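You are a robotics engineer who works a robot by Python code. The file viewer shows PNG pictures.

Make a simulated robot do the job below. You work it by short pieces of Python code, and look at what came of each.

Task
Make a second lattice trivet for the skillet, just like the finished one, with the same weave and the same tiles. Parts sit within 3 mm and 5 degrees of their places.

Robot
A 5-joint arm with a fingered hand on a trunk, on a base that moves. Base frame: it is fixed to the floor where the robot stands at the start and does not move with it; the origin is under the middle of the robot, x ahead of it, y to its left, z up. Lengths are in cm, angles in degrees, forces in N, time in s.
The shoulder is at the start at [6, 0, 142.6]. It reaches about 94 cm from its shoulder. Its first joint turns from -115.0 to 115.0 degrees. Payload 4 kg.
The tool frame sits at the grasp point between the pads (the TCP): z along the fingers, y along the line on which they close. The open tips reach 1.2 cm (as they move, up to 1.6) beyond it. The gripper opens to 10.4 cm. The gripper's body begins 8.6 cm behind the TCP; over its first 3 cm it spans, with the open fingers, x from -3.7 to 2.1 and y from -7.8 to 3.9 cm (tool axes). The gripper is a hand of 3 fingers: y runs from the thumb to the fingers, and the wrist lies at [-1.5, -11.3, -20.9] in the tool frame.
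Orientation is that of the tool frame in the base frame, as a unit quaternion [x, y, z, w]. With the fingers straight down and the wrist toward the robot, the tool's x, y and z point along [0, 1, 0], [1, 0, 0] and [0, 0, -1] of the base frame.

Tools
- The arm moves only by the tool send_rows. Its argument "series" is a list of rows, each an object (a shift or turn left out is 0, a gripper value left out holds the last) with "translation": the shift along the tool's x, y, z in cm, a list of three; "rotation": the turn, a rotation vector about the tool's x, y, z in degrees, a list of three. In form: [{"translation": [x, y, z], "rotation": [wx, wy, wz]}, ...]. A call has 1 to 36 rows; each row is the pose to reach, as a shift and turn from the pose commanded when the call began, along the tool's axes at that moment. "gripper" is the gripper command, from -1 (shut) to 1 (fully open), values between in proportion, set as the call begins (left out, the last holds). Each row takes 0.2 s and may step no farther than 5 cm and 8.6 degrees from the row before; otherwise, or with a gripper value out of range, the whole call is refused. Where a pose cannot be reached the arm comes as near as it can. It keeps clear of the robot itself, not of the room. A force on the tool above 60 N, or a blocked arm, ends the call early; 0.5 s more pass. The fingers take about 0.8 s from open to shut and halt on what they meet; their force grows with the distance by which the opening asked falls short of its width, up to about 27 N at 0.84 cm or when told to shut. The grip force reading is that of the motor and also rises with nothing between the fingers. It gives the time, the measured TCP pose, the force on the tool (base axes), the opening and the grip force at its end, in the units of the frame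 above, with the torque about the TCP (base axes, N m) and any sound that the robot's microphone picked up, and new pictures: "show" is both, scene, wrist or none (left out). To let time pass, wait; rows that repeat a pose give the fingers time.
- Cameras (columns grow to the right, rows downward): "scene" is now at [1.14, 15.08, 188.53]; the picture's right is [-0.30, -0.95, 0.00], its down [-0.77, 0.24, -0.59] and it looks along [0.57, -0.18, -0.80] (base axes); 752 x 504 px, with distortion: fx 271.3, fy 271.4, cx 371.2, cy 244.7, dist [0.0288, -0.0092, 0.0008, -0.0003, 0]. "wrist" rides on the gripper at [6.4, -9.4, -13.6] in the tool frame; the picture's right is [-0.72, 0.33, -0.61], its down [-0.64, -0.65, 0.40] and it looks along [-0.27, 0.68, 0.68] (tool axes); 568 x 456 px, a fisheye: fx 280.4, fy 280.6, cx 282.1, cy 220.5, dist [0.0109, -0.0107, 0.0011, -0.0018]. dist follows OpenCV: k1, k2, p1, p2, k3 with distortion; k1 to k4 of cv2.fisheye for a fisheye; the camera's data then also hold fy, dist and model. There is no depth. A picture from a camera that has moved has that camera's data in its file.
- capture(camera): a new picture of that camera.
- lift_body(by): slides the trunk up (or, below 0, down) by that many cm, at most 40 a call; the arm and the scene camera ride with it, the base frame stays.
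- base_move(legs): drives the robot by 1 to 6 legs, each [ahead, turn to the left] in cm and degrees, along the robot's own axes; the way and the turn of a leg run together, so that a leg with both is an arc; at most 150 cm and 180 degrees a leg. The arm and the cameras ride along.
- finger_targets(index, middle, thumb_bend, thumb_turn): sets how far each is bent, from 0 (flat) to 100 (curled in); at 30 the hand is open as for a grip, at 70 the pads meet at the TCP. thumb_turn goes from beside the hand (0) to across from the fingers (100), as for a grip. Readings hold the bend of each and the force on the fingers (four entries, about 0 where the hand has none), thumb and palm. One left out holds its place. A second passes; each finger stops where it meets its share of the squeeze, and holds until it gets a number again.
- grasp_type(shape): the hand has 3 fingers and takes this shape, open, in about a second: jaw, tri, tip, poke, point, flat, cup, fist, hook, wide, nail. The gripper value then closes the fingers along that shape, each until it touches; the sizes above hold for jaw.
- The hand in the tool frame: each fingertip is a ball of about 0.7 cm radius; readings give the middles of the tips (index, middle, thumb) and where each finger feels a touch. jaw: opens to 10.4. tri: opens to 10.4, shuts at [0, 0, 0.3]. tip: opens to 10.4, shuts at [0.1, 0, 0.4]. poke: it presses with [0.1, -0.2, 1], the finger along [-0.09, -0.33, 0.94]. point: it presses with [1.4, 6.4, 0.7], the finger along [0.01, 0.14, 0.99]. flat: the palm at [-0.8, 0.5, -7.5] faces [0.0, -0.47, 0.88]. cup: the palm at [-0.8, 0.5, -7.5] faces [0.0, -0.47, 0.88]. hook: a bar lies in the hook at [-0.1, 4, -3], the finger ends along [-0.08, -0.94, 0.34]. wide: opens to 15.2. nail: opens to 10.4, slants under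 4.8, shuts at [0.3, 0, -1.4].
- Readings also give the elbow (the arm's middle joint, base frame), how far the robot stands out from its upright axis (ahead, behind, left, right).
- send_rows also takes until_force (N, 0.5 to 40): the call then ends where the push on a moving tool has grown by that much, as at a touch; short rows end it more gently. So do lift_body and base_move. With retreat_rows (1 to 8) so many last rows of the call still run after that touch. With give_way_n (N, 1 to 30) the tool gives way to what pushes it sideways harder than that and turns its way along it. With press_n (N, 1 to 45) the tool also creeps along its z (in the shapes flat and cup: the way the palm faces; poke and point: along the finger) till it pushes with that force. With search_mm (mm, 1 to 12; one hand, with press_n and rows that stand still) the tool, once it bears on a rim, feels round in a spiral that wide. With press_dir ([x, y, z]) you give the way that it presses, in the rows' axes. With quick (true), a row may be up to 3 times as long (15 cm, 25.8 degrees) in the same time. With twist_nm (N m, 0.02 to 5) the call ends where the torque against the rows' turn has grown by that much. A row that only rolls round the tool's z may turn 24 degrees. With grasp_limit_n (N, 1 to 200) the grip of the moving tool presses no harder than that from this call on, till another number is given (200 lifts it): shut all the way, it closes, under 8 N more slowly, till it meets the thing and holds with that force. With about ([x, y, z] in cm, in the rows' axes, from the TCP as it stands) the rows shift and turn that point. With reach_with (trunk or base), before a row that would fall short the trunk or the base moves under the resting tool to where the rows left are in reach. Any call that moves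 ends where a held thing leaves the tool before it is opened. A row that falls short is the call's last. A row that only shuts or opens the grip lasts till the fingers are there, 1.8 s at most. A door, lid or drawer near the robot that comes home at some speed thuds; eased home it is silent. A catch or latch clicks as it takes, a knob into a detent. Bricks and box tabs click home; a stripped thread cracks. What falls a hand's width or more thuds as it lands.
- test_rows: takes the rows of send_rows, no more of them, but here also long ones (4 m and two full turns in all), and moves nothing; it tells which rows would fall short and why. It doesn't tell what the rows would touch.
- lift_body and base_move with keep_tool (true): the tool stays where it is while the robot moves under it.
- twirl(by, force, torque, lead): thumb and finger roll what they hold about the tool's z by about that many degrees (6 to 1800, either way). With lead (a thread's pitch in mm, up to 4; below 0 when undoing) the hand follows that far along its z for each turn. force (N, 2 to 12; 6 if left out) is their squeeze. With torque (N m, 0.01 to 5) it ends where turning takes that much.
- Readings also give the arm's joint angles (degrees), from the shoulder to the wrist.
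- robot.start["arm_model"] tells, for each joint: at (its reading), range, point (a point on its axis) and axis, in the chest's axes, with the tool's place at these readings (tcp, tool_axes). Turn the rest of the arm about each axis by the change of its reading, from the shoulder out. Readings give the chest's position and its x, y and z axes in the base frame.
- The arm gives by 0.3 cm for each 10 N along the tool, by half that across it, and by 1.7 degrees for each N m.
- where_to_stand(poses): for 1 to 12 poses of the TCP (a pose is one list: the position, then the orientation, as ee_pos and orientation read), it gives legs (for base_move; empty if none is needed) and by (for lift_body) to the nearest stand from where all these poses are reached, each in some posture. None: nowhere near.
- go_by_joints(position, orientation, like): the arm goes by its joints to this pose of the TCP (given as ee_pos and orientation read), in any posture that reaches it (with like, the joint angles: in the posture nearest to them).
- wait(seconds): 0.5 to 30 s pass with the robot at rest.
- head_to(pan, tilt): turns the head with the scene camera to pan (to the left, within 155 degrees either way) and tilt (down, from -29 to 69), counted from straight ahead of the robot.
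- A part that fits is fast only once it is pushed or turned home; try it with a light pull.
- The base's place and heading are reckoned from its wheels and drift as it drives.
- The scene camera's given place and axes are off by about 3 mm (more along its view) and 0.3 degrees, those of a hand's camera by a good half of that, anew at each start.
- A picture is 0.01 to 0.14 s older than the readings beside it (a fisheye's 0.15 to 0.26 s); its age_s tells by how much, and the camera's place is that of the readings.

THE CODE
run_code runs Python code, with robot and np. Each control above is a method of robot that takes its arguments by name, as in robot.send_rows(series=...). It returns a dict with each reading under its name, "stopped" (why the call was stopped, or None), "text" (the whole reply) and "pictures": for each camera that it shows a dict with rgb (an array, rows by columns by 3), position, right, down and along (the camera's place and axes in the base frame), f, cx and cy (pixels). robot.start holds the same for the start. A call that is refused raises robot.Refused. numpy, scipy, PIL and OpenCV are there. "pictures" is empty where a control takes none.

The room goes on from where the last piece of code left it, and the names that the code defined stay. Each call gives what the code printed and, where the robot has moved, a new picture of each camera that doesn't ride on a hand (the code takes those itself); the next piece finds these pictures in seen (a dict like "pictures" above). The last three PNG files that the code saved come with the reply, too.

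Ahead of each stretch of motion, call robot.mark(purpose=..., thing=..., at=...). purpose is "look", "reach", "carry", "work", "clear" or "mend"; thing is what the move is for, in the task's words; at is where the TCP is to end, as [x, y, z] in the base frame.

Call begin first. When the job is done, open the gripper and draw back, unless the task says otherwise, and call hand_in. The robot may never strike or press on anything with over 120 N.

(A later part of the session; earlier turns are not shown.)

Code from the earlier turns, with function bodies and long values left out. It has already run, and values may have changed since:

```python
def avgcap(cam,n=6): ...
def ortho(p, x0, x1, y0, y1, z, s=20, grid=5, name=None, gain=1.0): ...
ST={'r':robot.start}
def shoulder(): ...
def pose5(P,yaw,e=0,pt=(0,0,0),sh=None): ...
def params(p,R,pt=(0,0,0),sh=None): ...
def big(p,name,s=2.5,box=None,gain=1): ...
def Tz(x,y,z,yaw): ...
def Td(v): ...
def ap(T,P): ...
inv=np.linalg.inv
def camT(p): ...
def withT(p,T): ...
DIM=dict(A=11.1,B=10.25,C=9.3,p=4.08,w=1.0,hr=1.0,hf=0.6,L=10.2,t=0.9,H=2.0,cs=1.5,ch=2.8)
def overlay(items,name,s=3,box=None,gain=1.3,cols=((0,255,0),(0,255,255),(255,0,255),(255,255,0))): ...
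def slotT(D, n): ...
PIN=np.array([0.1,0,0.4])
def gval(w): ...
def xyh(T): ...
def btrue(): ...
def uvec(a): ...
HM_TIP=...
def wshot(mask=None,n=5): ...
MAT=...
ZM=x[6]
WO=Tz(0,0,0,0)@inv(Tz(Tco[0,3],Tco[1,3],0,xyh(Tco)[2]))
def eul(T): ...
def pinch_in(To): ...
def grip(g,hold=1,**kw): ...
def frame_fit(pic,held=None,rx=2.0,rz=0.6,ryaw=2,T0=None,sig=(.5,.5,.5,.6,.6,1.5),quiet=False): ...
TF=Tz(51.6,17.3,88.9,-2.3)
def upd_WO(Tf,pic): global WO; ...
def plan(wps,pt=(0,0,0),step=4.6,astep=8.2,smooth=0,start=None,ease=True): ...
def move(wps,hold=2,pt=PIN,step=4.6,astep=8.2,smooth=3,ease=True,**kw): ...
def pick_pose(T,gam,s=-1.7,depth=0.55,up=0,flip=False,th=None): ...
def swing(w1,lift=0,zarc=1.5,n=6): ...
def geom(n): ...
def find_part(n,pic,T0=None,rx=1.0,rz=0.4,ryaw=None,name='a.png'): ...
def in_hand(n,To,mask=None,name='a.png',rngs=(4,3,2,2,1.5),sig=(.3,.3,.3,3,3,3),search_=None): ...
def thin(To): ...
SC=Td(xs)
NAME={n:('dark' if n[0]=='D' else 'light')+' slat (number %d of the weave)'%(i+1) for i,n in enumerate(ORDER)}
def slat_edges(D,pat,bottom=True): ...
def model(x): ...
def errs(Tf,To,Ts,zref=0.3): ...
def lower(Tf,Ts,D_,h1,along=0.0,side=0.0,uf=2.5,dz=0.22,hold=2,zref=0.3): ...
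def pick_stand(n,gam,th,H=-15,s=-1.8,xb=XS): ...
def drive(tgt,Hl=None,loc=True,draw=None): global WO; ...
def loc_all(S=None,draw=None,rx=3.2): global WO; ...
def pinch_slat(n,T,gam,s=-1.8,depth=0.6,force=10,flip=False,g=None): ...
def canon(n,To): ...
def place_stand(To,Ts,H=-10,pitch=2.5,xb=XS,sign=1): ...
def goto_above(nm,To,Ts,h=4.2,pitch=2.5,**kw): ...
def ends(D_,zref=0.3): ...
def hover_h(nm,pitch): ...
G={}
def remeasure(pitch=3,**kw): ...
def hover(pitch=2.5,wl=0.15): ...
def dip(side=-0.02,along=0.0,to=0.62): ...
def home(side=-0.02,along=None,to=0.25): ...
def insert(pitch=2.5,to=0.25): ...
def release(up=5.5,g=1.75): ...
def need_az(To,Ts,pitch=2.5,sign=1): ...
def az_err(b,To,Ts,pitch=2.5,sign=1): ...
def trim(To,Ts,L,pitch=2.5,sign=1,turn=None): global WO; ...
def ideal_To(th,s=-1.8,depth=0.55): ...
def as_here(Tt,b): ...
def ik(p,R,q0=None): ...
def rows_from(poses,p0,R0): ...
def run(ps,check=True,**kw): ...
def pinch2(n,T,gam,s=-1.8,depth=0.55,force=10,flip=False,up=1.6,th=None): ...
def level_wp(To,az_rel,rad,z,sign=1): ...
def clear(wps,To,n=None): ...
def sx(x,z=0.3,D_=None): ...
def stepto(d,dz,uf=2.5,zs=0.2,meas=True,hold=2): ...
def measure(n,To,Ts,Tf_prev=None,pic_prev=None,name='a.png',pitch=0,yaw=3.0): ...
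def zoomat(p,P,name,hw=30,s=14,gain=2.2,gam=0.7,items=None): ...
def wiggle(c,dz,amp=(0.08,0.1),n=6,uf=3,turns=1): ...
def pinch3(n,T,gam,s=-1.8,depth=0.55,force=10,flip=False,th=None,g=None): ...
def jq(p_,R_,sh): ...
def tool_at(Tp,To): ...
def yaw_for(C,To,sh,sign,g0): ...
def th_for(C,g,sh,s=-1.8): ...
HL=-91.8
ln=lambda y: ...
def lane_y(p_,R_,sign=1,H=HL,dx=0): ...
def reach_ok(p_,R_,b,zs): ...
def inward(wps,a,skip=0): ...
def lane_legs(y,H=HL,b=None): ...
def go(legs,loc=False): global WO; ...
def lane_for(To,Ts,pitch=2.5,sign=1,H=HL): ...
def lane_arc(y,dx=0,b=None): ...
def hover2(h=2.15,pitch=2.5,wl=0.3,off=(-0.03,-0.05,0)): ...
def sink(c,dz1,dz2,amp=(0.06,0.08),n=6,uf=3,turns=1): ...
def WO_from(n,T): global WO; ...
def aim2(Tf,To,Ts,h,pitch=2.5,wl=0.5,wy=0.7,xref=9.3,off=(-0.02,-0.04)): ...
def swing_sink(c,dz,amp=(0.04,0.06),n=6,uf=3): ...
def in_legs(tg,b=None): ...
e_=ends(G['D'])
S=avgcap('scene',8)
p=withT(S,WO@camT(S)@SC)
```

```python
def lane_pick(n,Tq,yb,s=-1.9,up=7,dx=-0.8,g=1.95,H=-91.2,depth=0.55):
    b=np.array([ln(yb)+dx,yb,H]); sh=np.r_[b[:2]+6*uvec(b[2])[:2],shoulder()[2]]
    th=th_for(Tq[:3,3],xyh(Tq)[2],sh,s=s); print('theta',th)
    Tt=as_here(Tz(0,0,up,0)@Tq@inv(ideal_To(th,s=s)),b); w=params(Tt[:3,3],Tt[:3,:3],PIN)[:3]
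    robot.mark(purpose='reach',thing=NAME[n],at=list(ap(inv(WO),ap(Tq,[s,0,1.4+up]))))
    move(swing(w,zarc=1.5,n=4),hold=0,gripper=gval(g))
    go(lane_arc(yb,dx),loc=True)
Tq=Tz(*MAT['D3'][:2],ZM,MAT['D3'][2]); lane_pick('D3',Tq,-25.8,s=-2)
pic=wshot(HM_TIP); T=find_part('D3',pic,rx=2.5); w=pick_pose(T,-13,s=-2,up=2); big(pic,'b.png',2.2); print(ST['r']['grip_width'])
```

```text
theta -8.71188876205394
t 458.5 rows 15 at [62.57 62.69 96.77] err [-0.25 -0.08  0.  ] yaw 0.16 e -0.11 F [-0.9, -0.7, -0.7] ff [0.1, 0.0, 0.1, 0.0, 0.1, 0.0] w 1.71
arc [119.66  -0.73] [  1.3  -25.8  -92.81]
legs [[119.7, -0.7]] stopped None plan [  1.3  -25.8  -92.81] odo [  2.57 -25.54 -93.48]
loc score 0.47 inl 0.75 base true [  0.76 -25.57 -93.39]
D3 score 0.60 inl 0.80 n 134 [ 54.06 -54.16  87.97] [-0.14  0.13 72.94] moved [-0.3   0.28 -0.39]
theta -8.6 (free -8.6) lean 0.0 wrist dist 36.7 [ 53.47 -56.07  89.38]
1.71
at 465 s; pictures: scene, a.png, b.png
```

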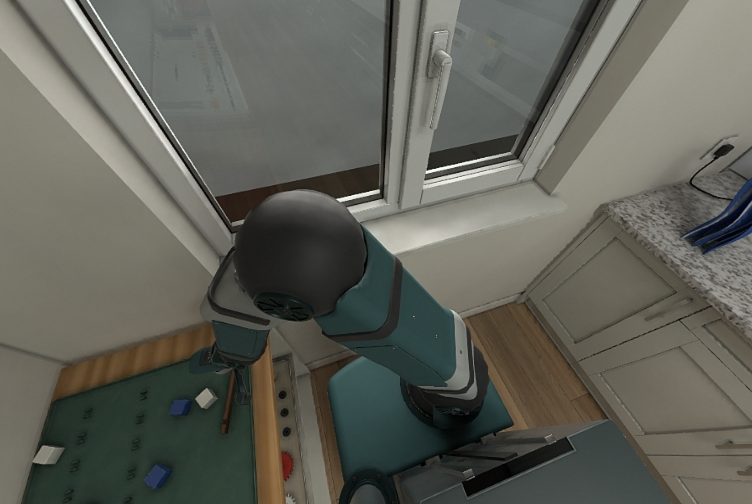

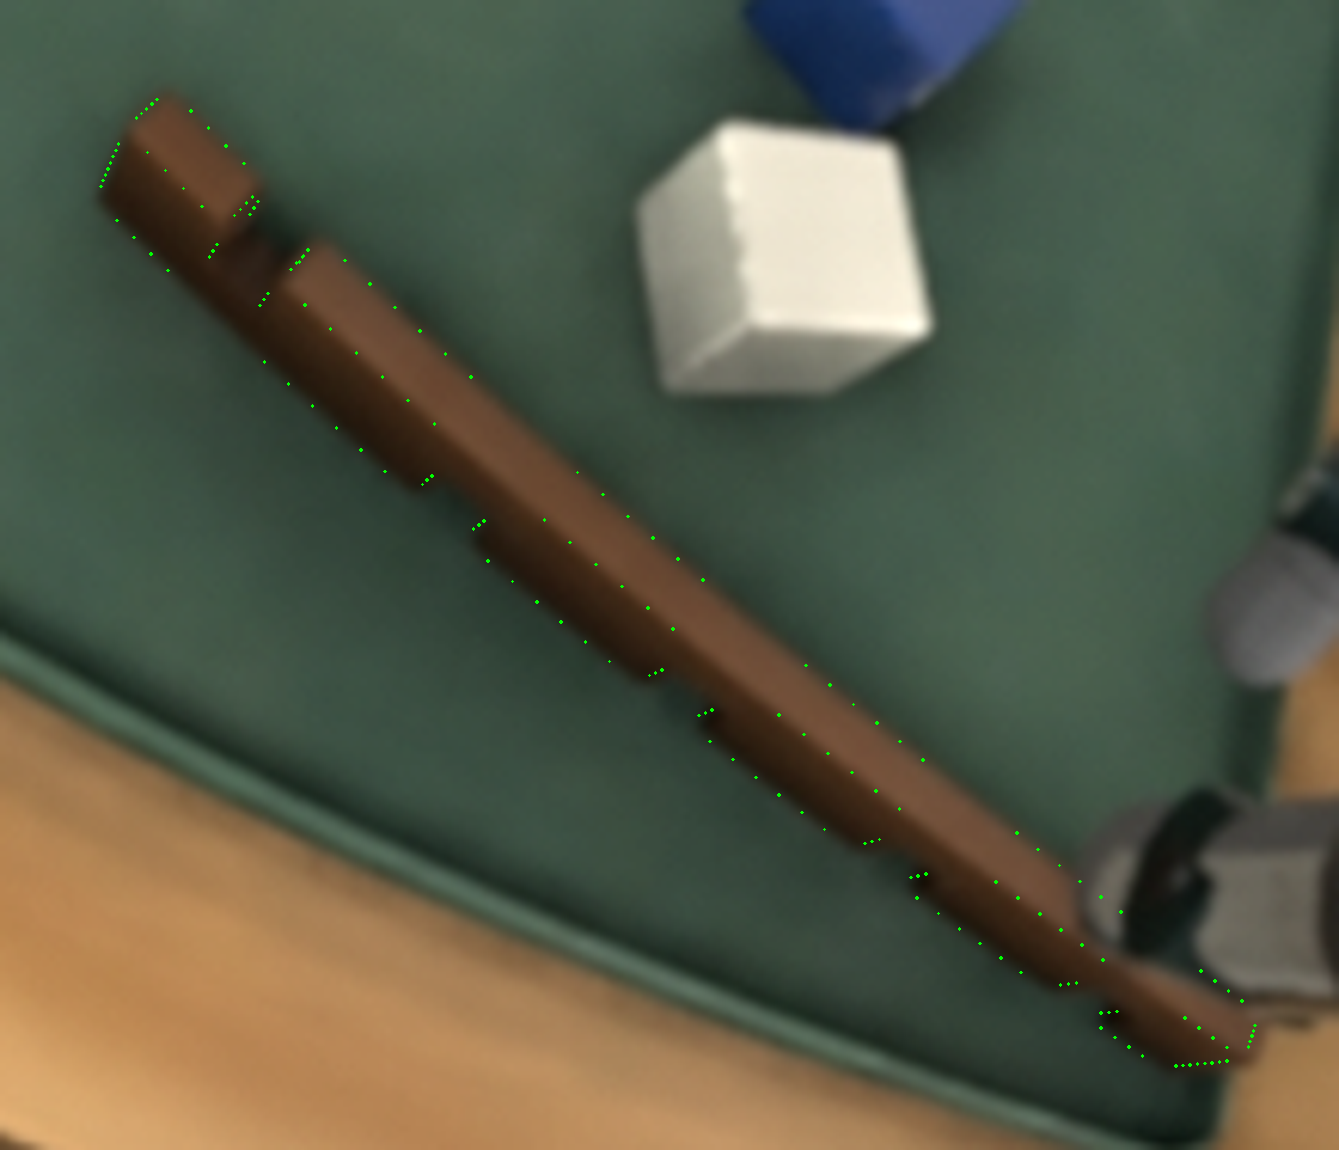

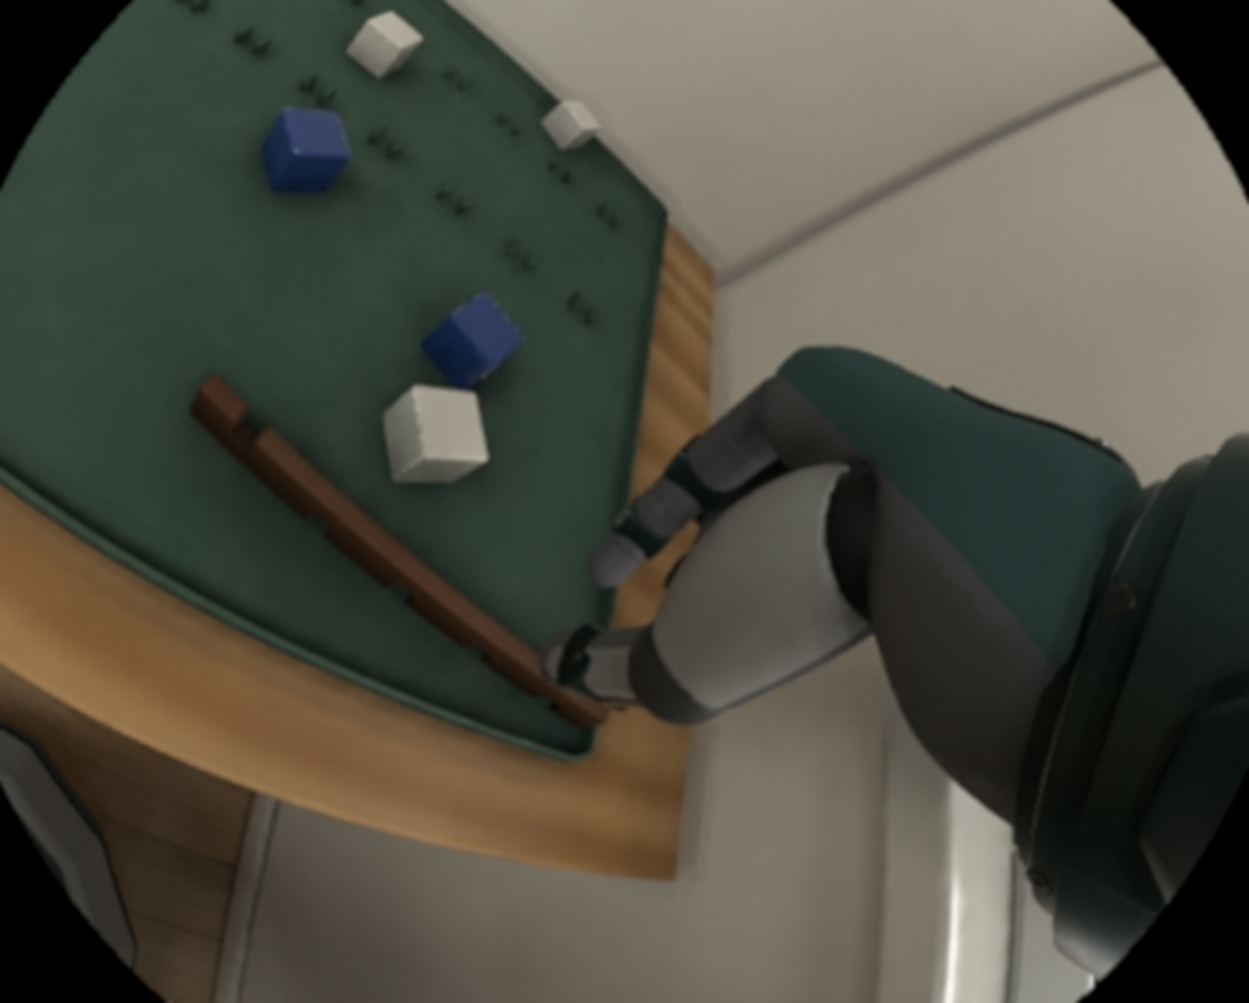

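```python
To=pinch2('D3',T,-13,s=-2,depth=0.55)
To,pic=in_hand('D3',To,search_=(0,0),sig=(.3,.3,.3,.5,.5,1)); c=pinch_in(To); assert abs(c[1])<0.3 and abs(c[2]-1.4)<0.25
grip(-1,grasp_limit_n=10); nm,To,Ts=canon('D3',To); print(nm)
w=level_wp(To,76,46,99,sign=-1); wps=swing(w,lift=7,zarc=4); clear(wps,To); print([np.round(jq(*q,shoulder())).tolist() for q in plan(wps,PIN,4.6,8.2,3)[::5]])
```

```text
theta -8.6 (free -8.6) lean 0.0 wrist dist 36.8 [ 53.47 -56.07  89.38]
t 467.4 rows 8 at [ 53.48 -56.1   91.13] err [ 0.01 -0.03  0.15] yaw 0.02 e -0.31 F [-0.23, 0.23, 0.05] ff [0.0, 0.0, 0.0, 0.0, 0.0, 0.1] w 1.71
in hand: score 0.57 inl 0.88 n 111 pinch in part [-1.85 -0.21  2.84] world angles [-0.15  0.53 72.65]
correction [-0.15  0.22 -1.43]
t 468.8 moved [-0.28 -0.1  -1.61] z 89.52 F [-0.19, -0.2, -0.27] ff [0.1, 0.0, 0.0, 0.1, 0.1, 0.0] w 1.71
in hand: score 0.56 inl 0.89 n 103 pinch in part [-2.02  0.1   1.28] world angles [ 0.01  0.48 72.48]
t 470.3 None w 0.33 gf 9.8 ff [9.8, 0.1, 0.0, 0.0, 9.8, 0.0] tips [[0.19, 0.79, 0.38], [-0.76, -0.34, -5.26], [0.01, -0.96, 0.24]] F [-0.05, -0.14, 0.45]
D3
wrist dist 58.2 az -19.5
[[46, -41, 89, 36, -42, 103, 37], [41, -60, 95, 37, -42, 110, 37], [39, -58, 95, 40, -43, 114, 39], [38, -56, 96, 43, -44, 116, 41], [37, -53, 97, 45, -46, 118, 43], [36, -51, 98, 47, -48, 119, 44], [36, -48, 99, 49, -50, 119, 46], [37, -45, 100, 51, -52, 118, 48], [55, -54, 100, 52, -53, 117, 49], [53, -56, 99, 52, -54, 116, 51], [50, -57, 97, 53, -55, 114, 53], [47, -57, 97, 53, -55, 113, 55], [45, -57, 97, 53, -54, 112, 57], [44, -57, 98, 53, -54, 112, 58]] 28
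[[37.0, 129.0, -26.0, -31.0, -13.0, 36.0], [40.0, 123.0, 6.0, -31.0, 14.0, 40.0], [44.0, 113.0, 31.0, -31.0, 50.0, 44.0], [49.0, 104.0, 53.0, -29.0, 88.0, 48.0], [53.0, 93.0, 73.0, -25.0, 129.0, 53.0], [58.0, 81.0, 89.0, -20.0, 164.0, 58.0]]
at 470 s; pictures: scene, b.png, a.png
```

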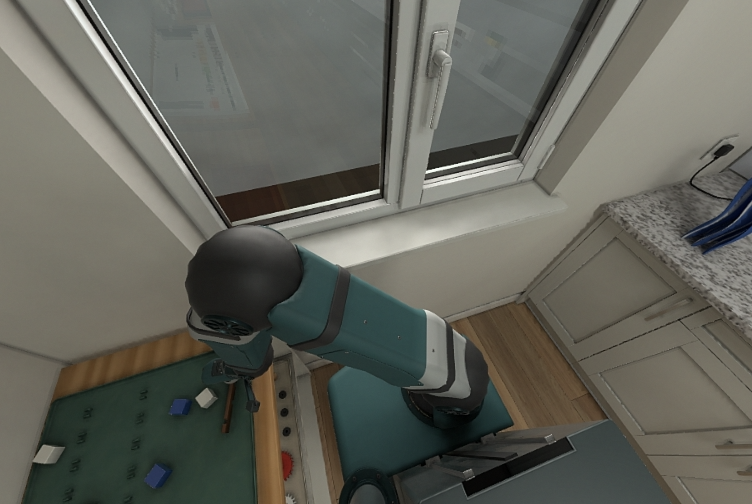

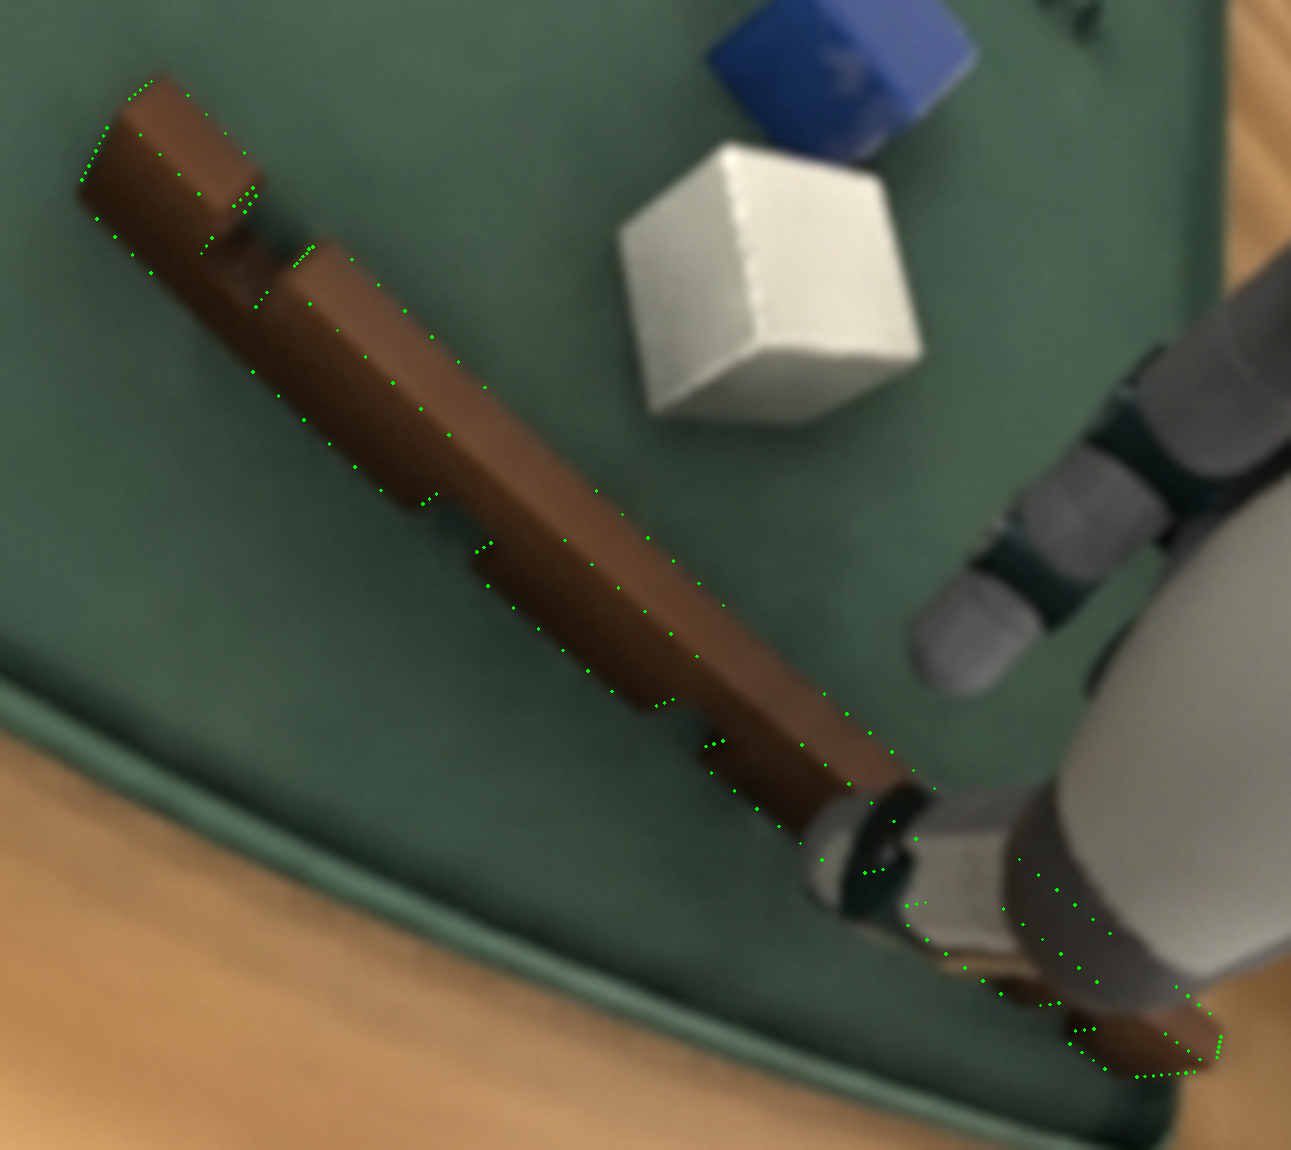

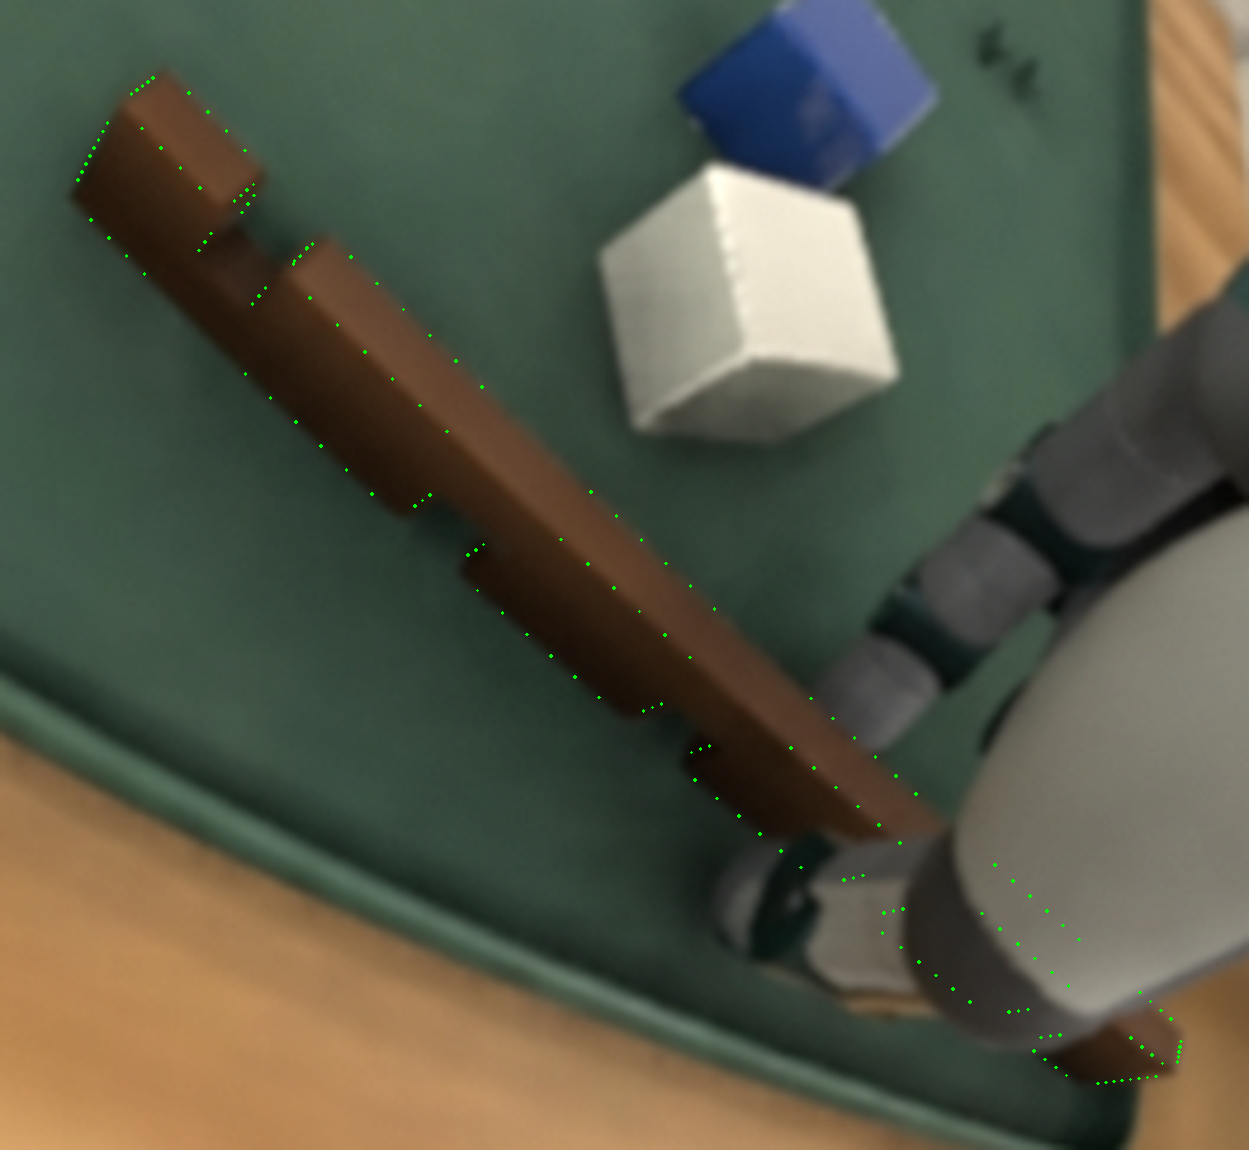

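```python
robot.mark(purpose='carry',thing=NAME['D3'],at=list(ap(inv(WO),[51.7,19.3,95])))
move(wps,hold=3)
To,pic=in_hand(nm,To,search_=(4,9),name='b.png'); print(thin(To),eul(inv(ideal_To(-8.6))@To)); b=lane_for(To,Ts,sign=-1)
Tm=To.copy(); Tm[:3,:3]=(ideal_To(thin(To),s=-2))[:3,:3]; b0=lane_for(Tm,Ts,sign=-1)
```

```text
t 477.1 rows 28 at [ 54.47 -48.16  98.98] err [-0.14  0.07 -0.02] yaw -0.02 e 0.32 F [0.09, -0.17, -0.22] ff [9.7, 0.1, 0.0, 0.0, 9.7, 0.1] w 0.37
in hand: score 0.75 inl 0.85 n 109 pinch in part [-2.06  0.09  1.19] world angles [  4.03   2.32 -97.16]
-5.738978434081992 [ 3.4   2.89 -0.72]
lane stand [  4.07  37.73 -91.8 ] [ 63.  61.  96. -14. 168.  63.]
lane stand [  4.11  39.13 -91.8 ] [ 62.  65.  91. -15. 167.  62.]
at 477 s; pictures: scene, b.png
```

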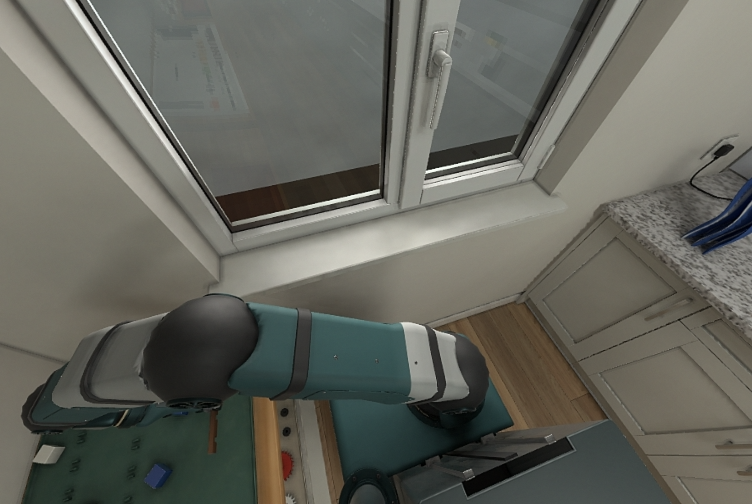

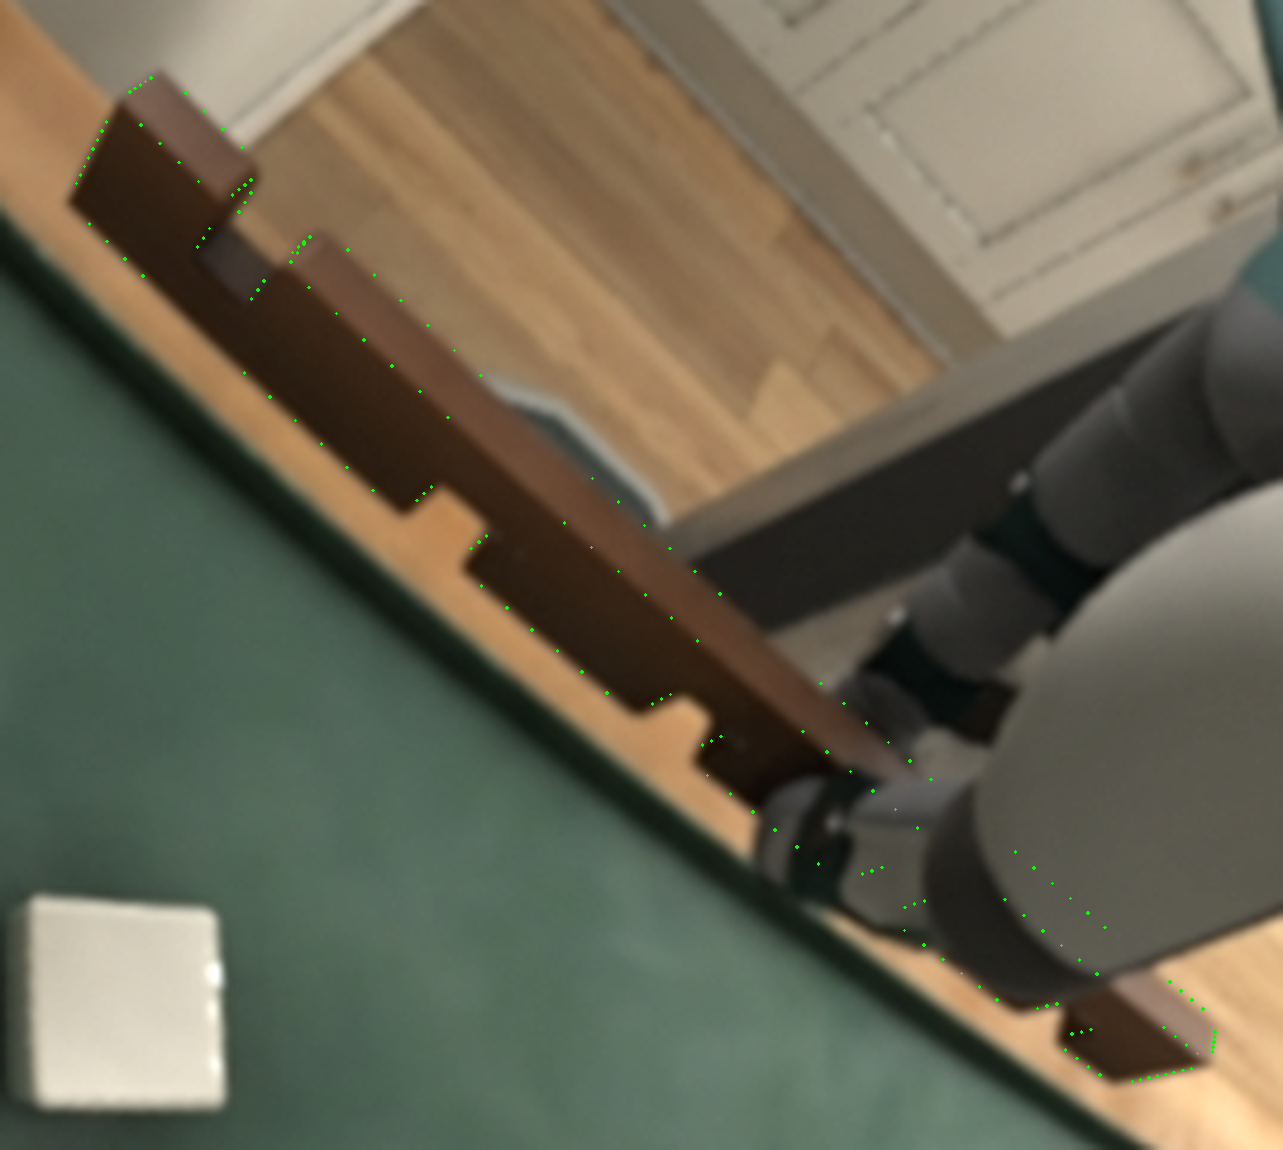

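```python
go(lane_arc(39.3,0.0),loc=True)
To,pic=in_hand(nm,To,search_=(3,8),name=None); print(nm,thin(To),eul(inv(ideal_To(-8.6))@To))
Tf,mf=frame_fit(pic,(To,geom(nm)[1]),rx=2.6,rz=0.3,ryaw=3); overlay(mf,'a.png',gain=1.2); upd_WO(Tf,pic)
print('az err',az_err(btrue(),To,Ts,2.5,-1)); w=aim2(Tf,To,Ts,3.2,wy=0.7); print(jq(*pose5(*w,PIN),shoulder()))
```

```text
arc [-64.95   0.85] [  4.12  39.3  -92.54]
legs [[-64.9, 0.8]] stopped None plan [  4.12  39.3  -92.54] odo [  4.38  38.56 -93.29]
loc score 0.29 inl 0.73 base true [  4.24  39.29 -92.94]
in hand: score 0.68 inl 0.80 n 104 pinch in part [-2.19  0.09  1.29] world angles [  6.84   0.85 -95.75]
D3 -7.338476950187834 [6.34 1.37 1.12]
frame: score 0.80 inl 0.76 n 724 odo [65.08 12.27 89.27] [-0.41 -0.33 -5.67]
base true [  4.3   39.44 -92.93] frame z 89.27
az err 0.4836622472116119
aim: lean -0.19 pitch 2.30 yaw 0.52, wrist dist 64.3
(np.float64(64.25237892293451), np.float64(58.15226983461561), np.float64(101.32125489241811), np.float64(-18.444916989106382), np.float64(168.1476347059347), np.float64(63.89370527248385))
at 481 s; pictures: scene, a.png
```

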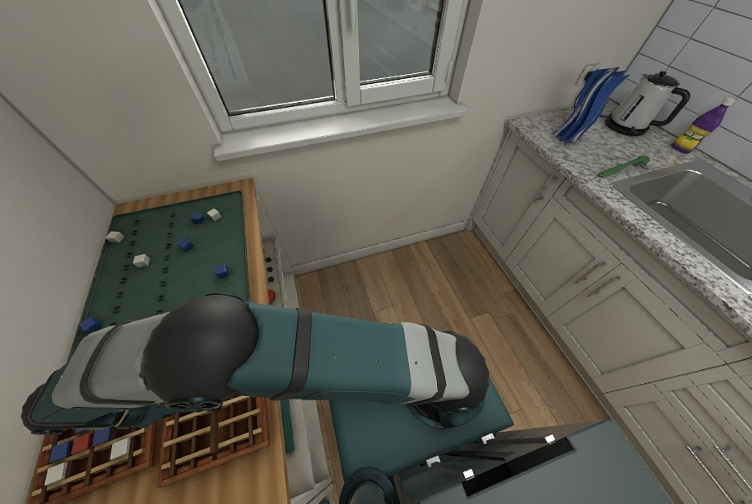

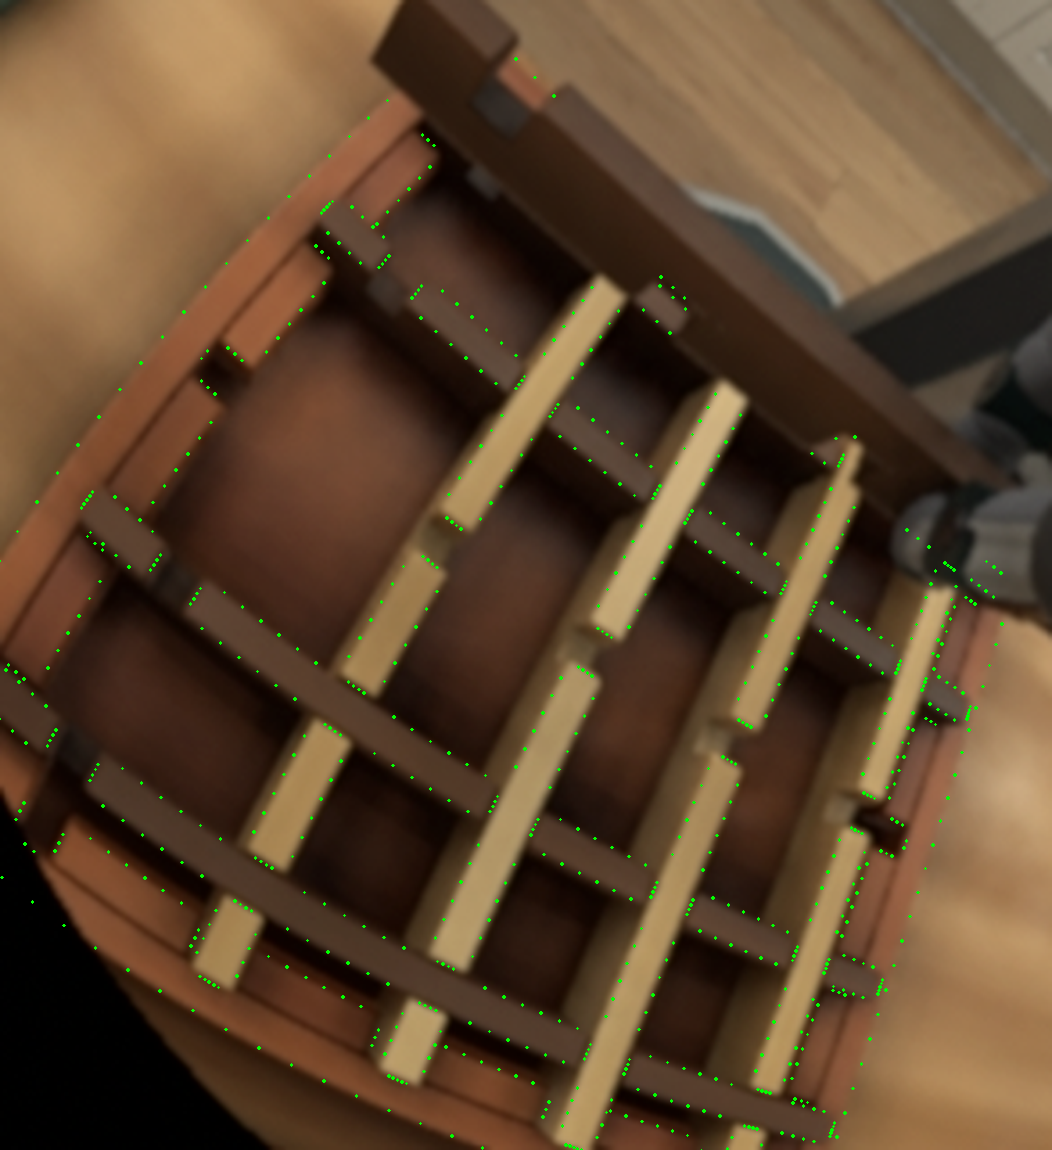

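```python
BOX=(70,90,400,380)
robot.mark(purpose='carry',thing=NAME[nm],at=list(w[0])); move([w],hold=3,step=2.5)
To,Tf,pic,D_=measure(nm,To,Ts,pitch=3,yaw=6); G.update(nm=nm,To=To,Tf=Tf,pic=pic,D=D_,Ts=Ts); print(eul(D_),eul(inv(ideal_To(-8.6))@To)); w=aim2(Tf,To,Ts,2.3,wy=0.7); print(jq(*pose5(*w,PIN),shoulder()))
```

```text
t 482.8 rows 6 at [64.93 14.63 93.89] err [-0.29  0.15  0.06] yaw 0.05 e 0.04 F [0.14, 0.28, -0.57] ff [9.3, 0.0, 0.0, 0.0, 9.3, 0.0] w 0.28
in hand: score 0.66 inl 0.76 n 104 pinch in part [-2.24  0.04  1.22] world angles [  -3.25    0.55 -102.17]
frame: score 0.76 inl 0.73 n 685 odo [64.9  12.47 89.28] [-0.55 -0.37 -5.64]
base true [  4.49  39.27 -92.96] frame z 89.28
slat vs slot: along 0.088 | +end side -1.651 up 3.18 | -end side 0.598 up 3.56 | lean -4.2
[-4.2   1.13 -6.62] [ 2.38  0.8  -6.09]
aim: lean 1.19 pitch 3.87 yaw -2.95, wrist dist 62.9
(np.float64(62.89475901264999), np.float64(63.578640332281), np.float64(94.0149015007947), np.float64(-18.54406547331657), np.float64(163.09207223500476), np.float64(62.5587845087044))
at 483 s; pictures: scene, a.png
```

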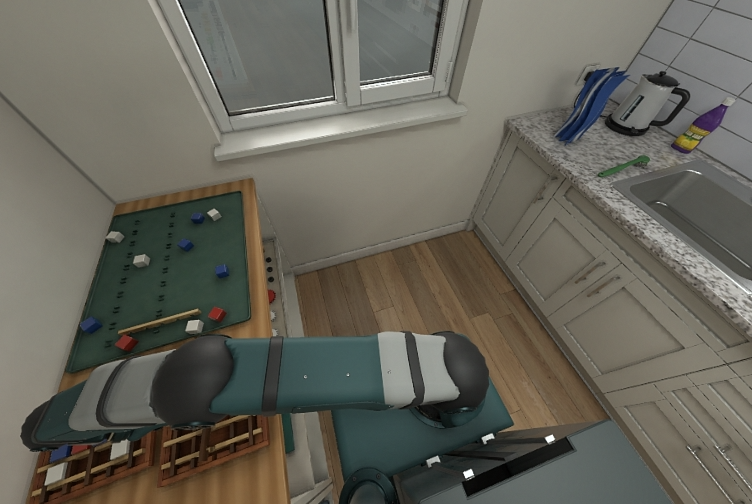

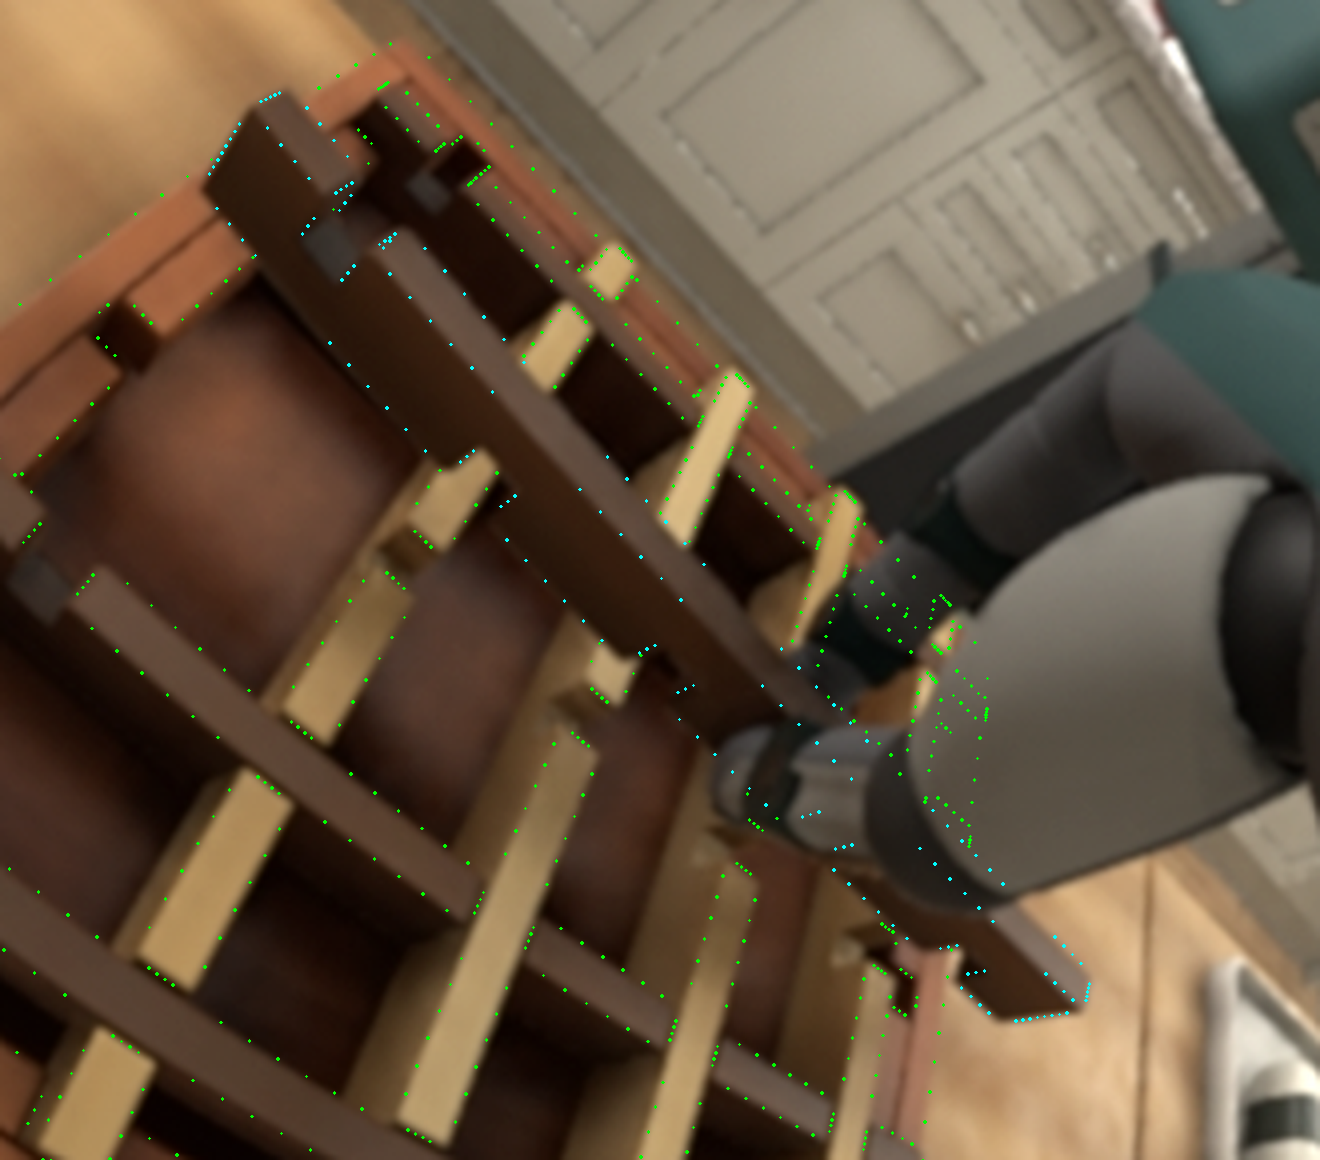

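```python
w=aim2(Tf,To,Ts,2.65,wy=0.7); move([w],hold=3,step=0.6,astep=1.8,until_force=2.5); remeasure(yaw=7); print(eul(G['D']),eul(inv(ideal_To(-8.6))@G['To']),[np.round(sx(x),2) for x in (9.76,4.01,0,-8.02)])
```

```text
aim: lean 1.19 pitch 3.87 yaw -2.94, wrist dist 62.9
t 485.1 rows 8 at [65.75 14.47 93.13] err [ 0.08 -0.19 -0.16] yaw -0.20 e 0.04 F [-0.34, 0.22, -0.09] ff [9.3, 0.0, 0.0, 0.0, 9.3, 0.1] w 0.28
in hand: score 0.75 inl 0.84 n 108 pinch in part [-2.24  0.06  1.24] world angles [  1.69   3.9  -97.19]
frame: score 0.75 inl 0.71 n 725 odo [64.89 12.47 89.19] [-0.53 -0.25 -5.66]
slat vs slot: along 0.087 | +end side 0.314 up 1.80 | -end side 0.836 up 3.30 | lean 1.4
[ 1.43  4.42 -1.54] [ 2.54  1.31 -4.52] [array([0.31, 1.8 ]), array([0.47, 2.24]), array([0.57, 2.55]), array([0.79, 3.17])]
at 485 s; pictures: scene, a.png
```

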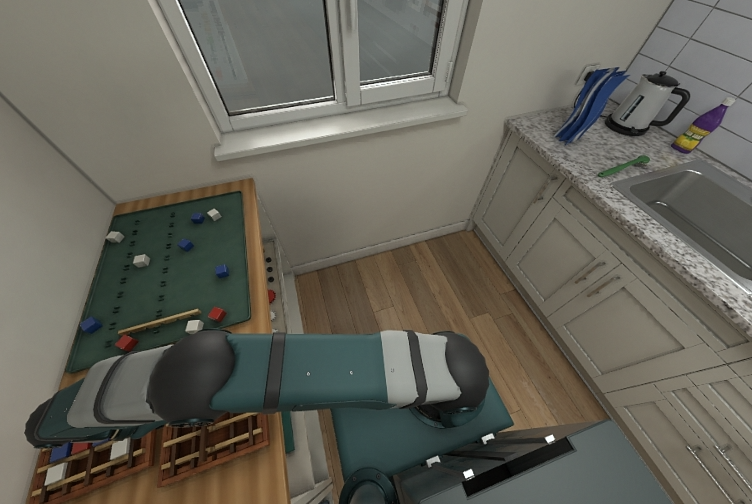

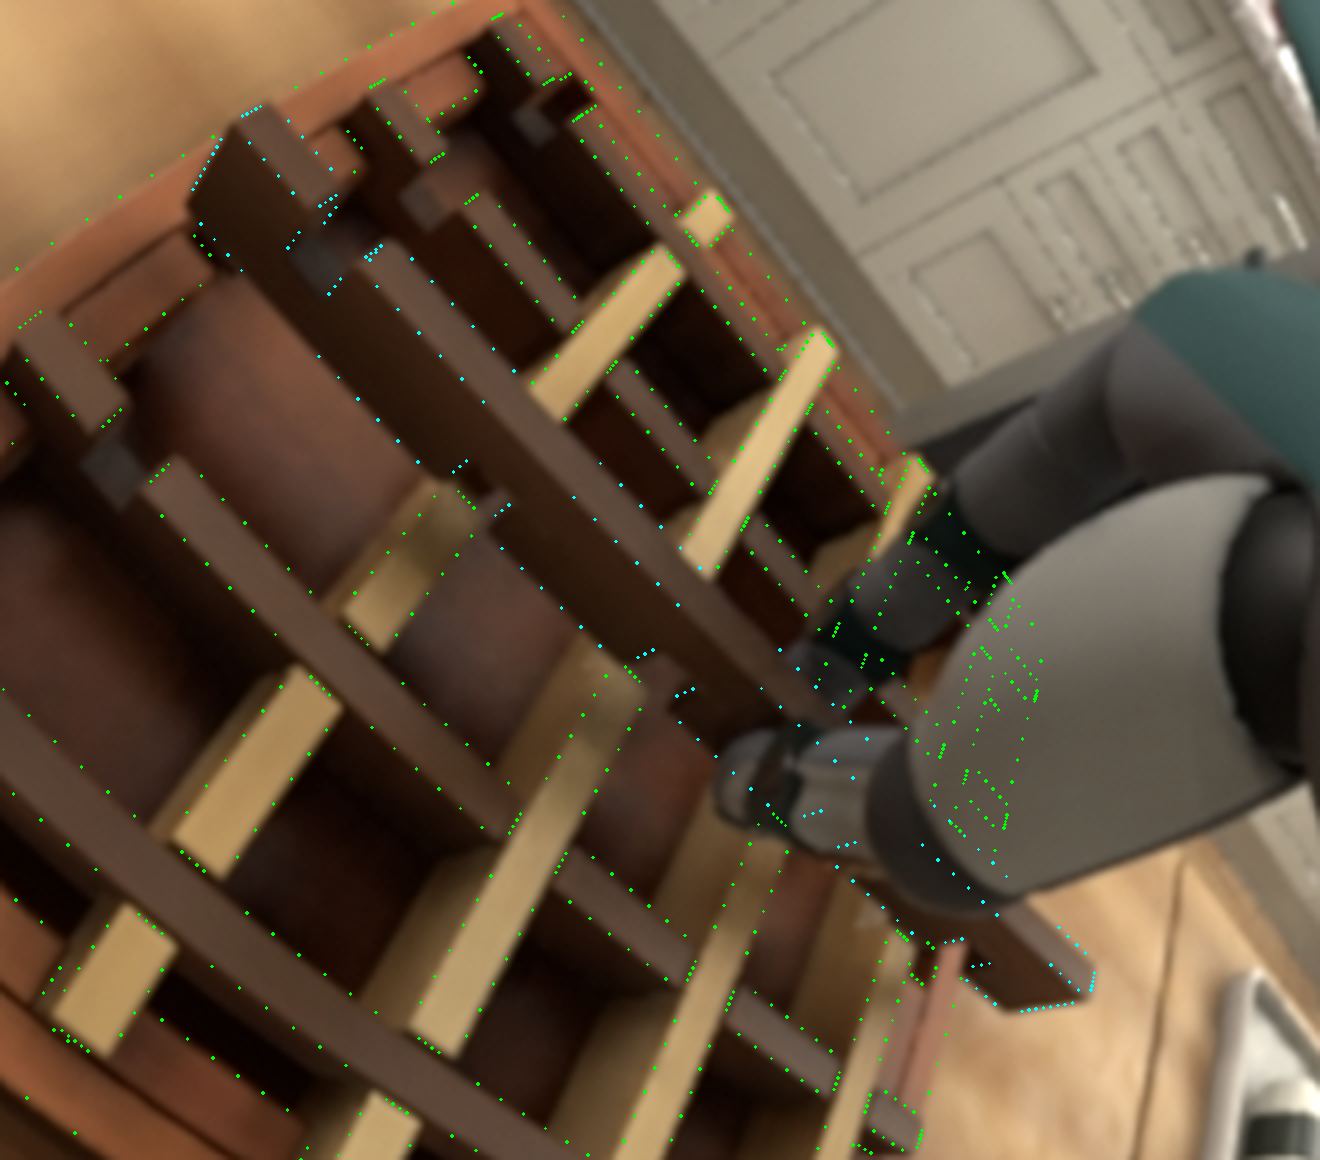

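```python
sink((-0.13,-0.37),0.6,0.55,n=6); print(eul(G['D']))
```

```text
t 487.5 moved [-0.23  0.18 -1.17] z 91.96 F [-0.12, -0.25, -0.05] ff [9.3, 0.0, 0.1, 0.0, 9.2, 0.0] w 0.28
in hand: score 0.73 inl 0.88 n 112 pinch in part [-2.23  0.06  1.24] world angles [  1.69   2.8  -96.88]
frame: score 0.75 inl 0.69 n 732 odo [65.04 12.45 89.19] [-0.79 -0.44 -5.54]
slat vs slot: along -0.045 | +end side -0.045 up 0.80 | -end side 0.428 up 2.03 | lean 1.2
[array([-0.04,  0.8 ]), array([0.09, 1.16]), array([0.29, 1.67]), array([0.39, 1.92])]
[ 1.2   3.61 -1.39]
at 488 s; pictures: scene, a.png
```

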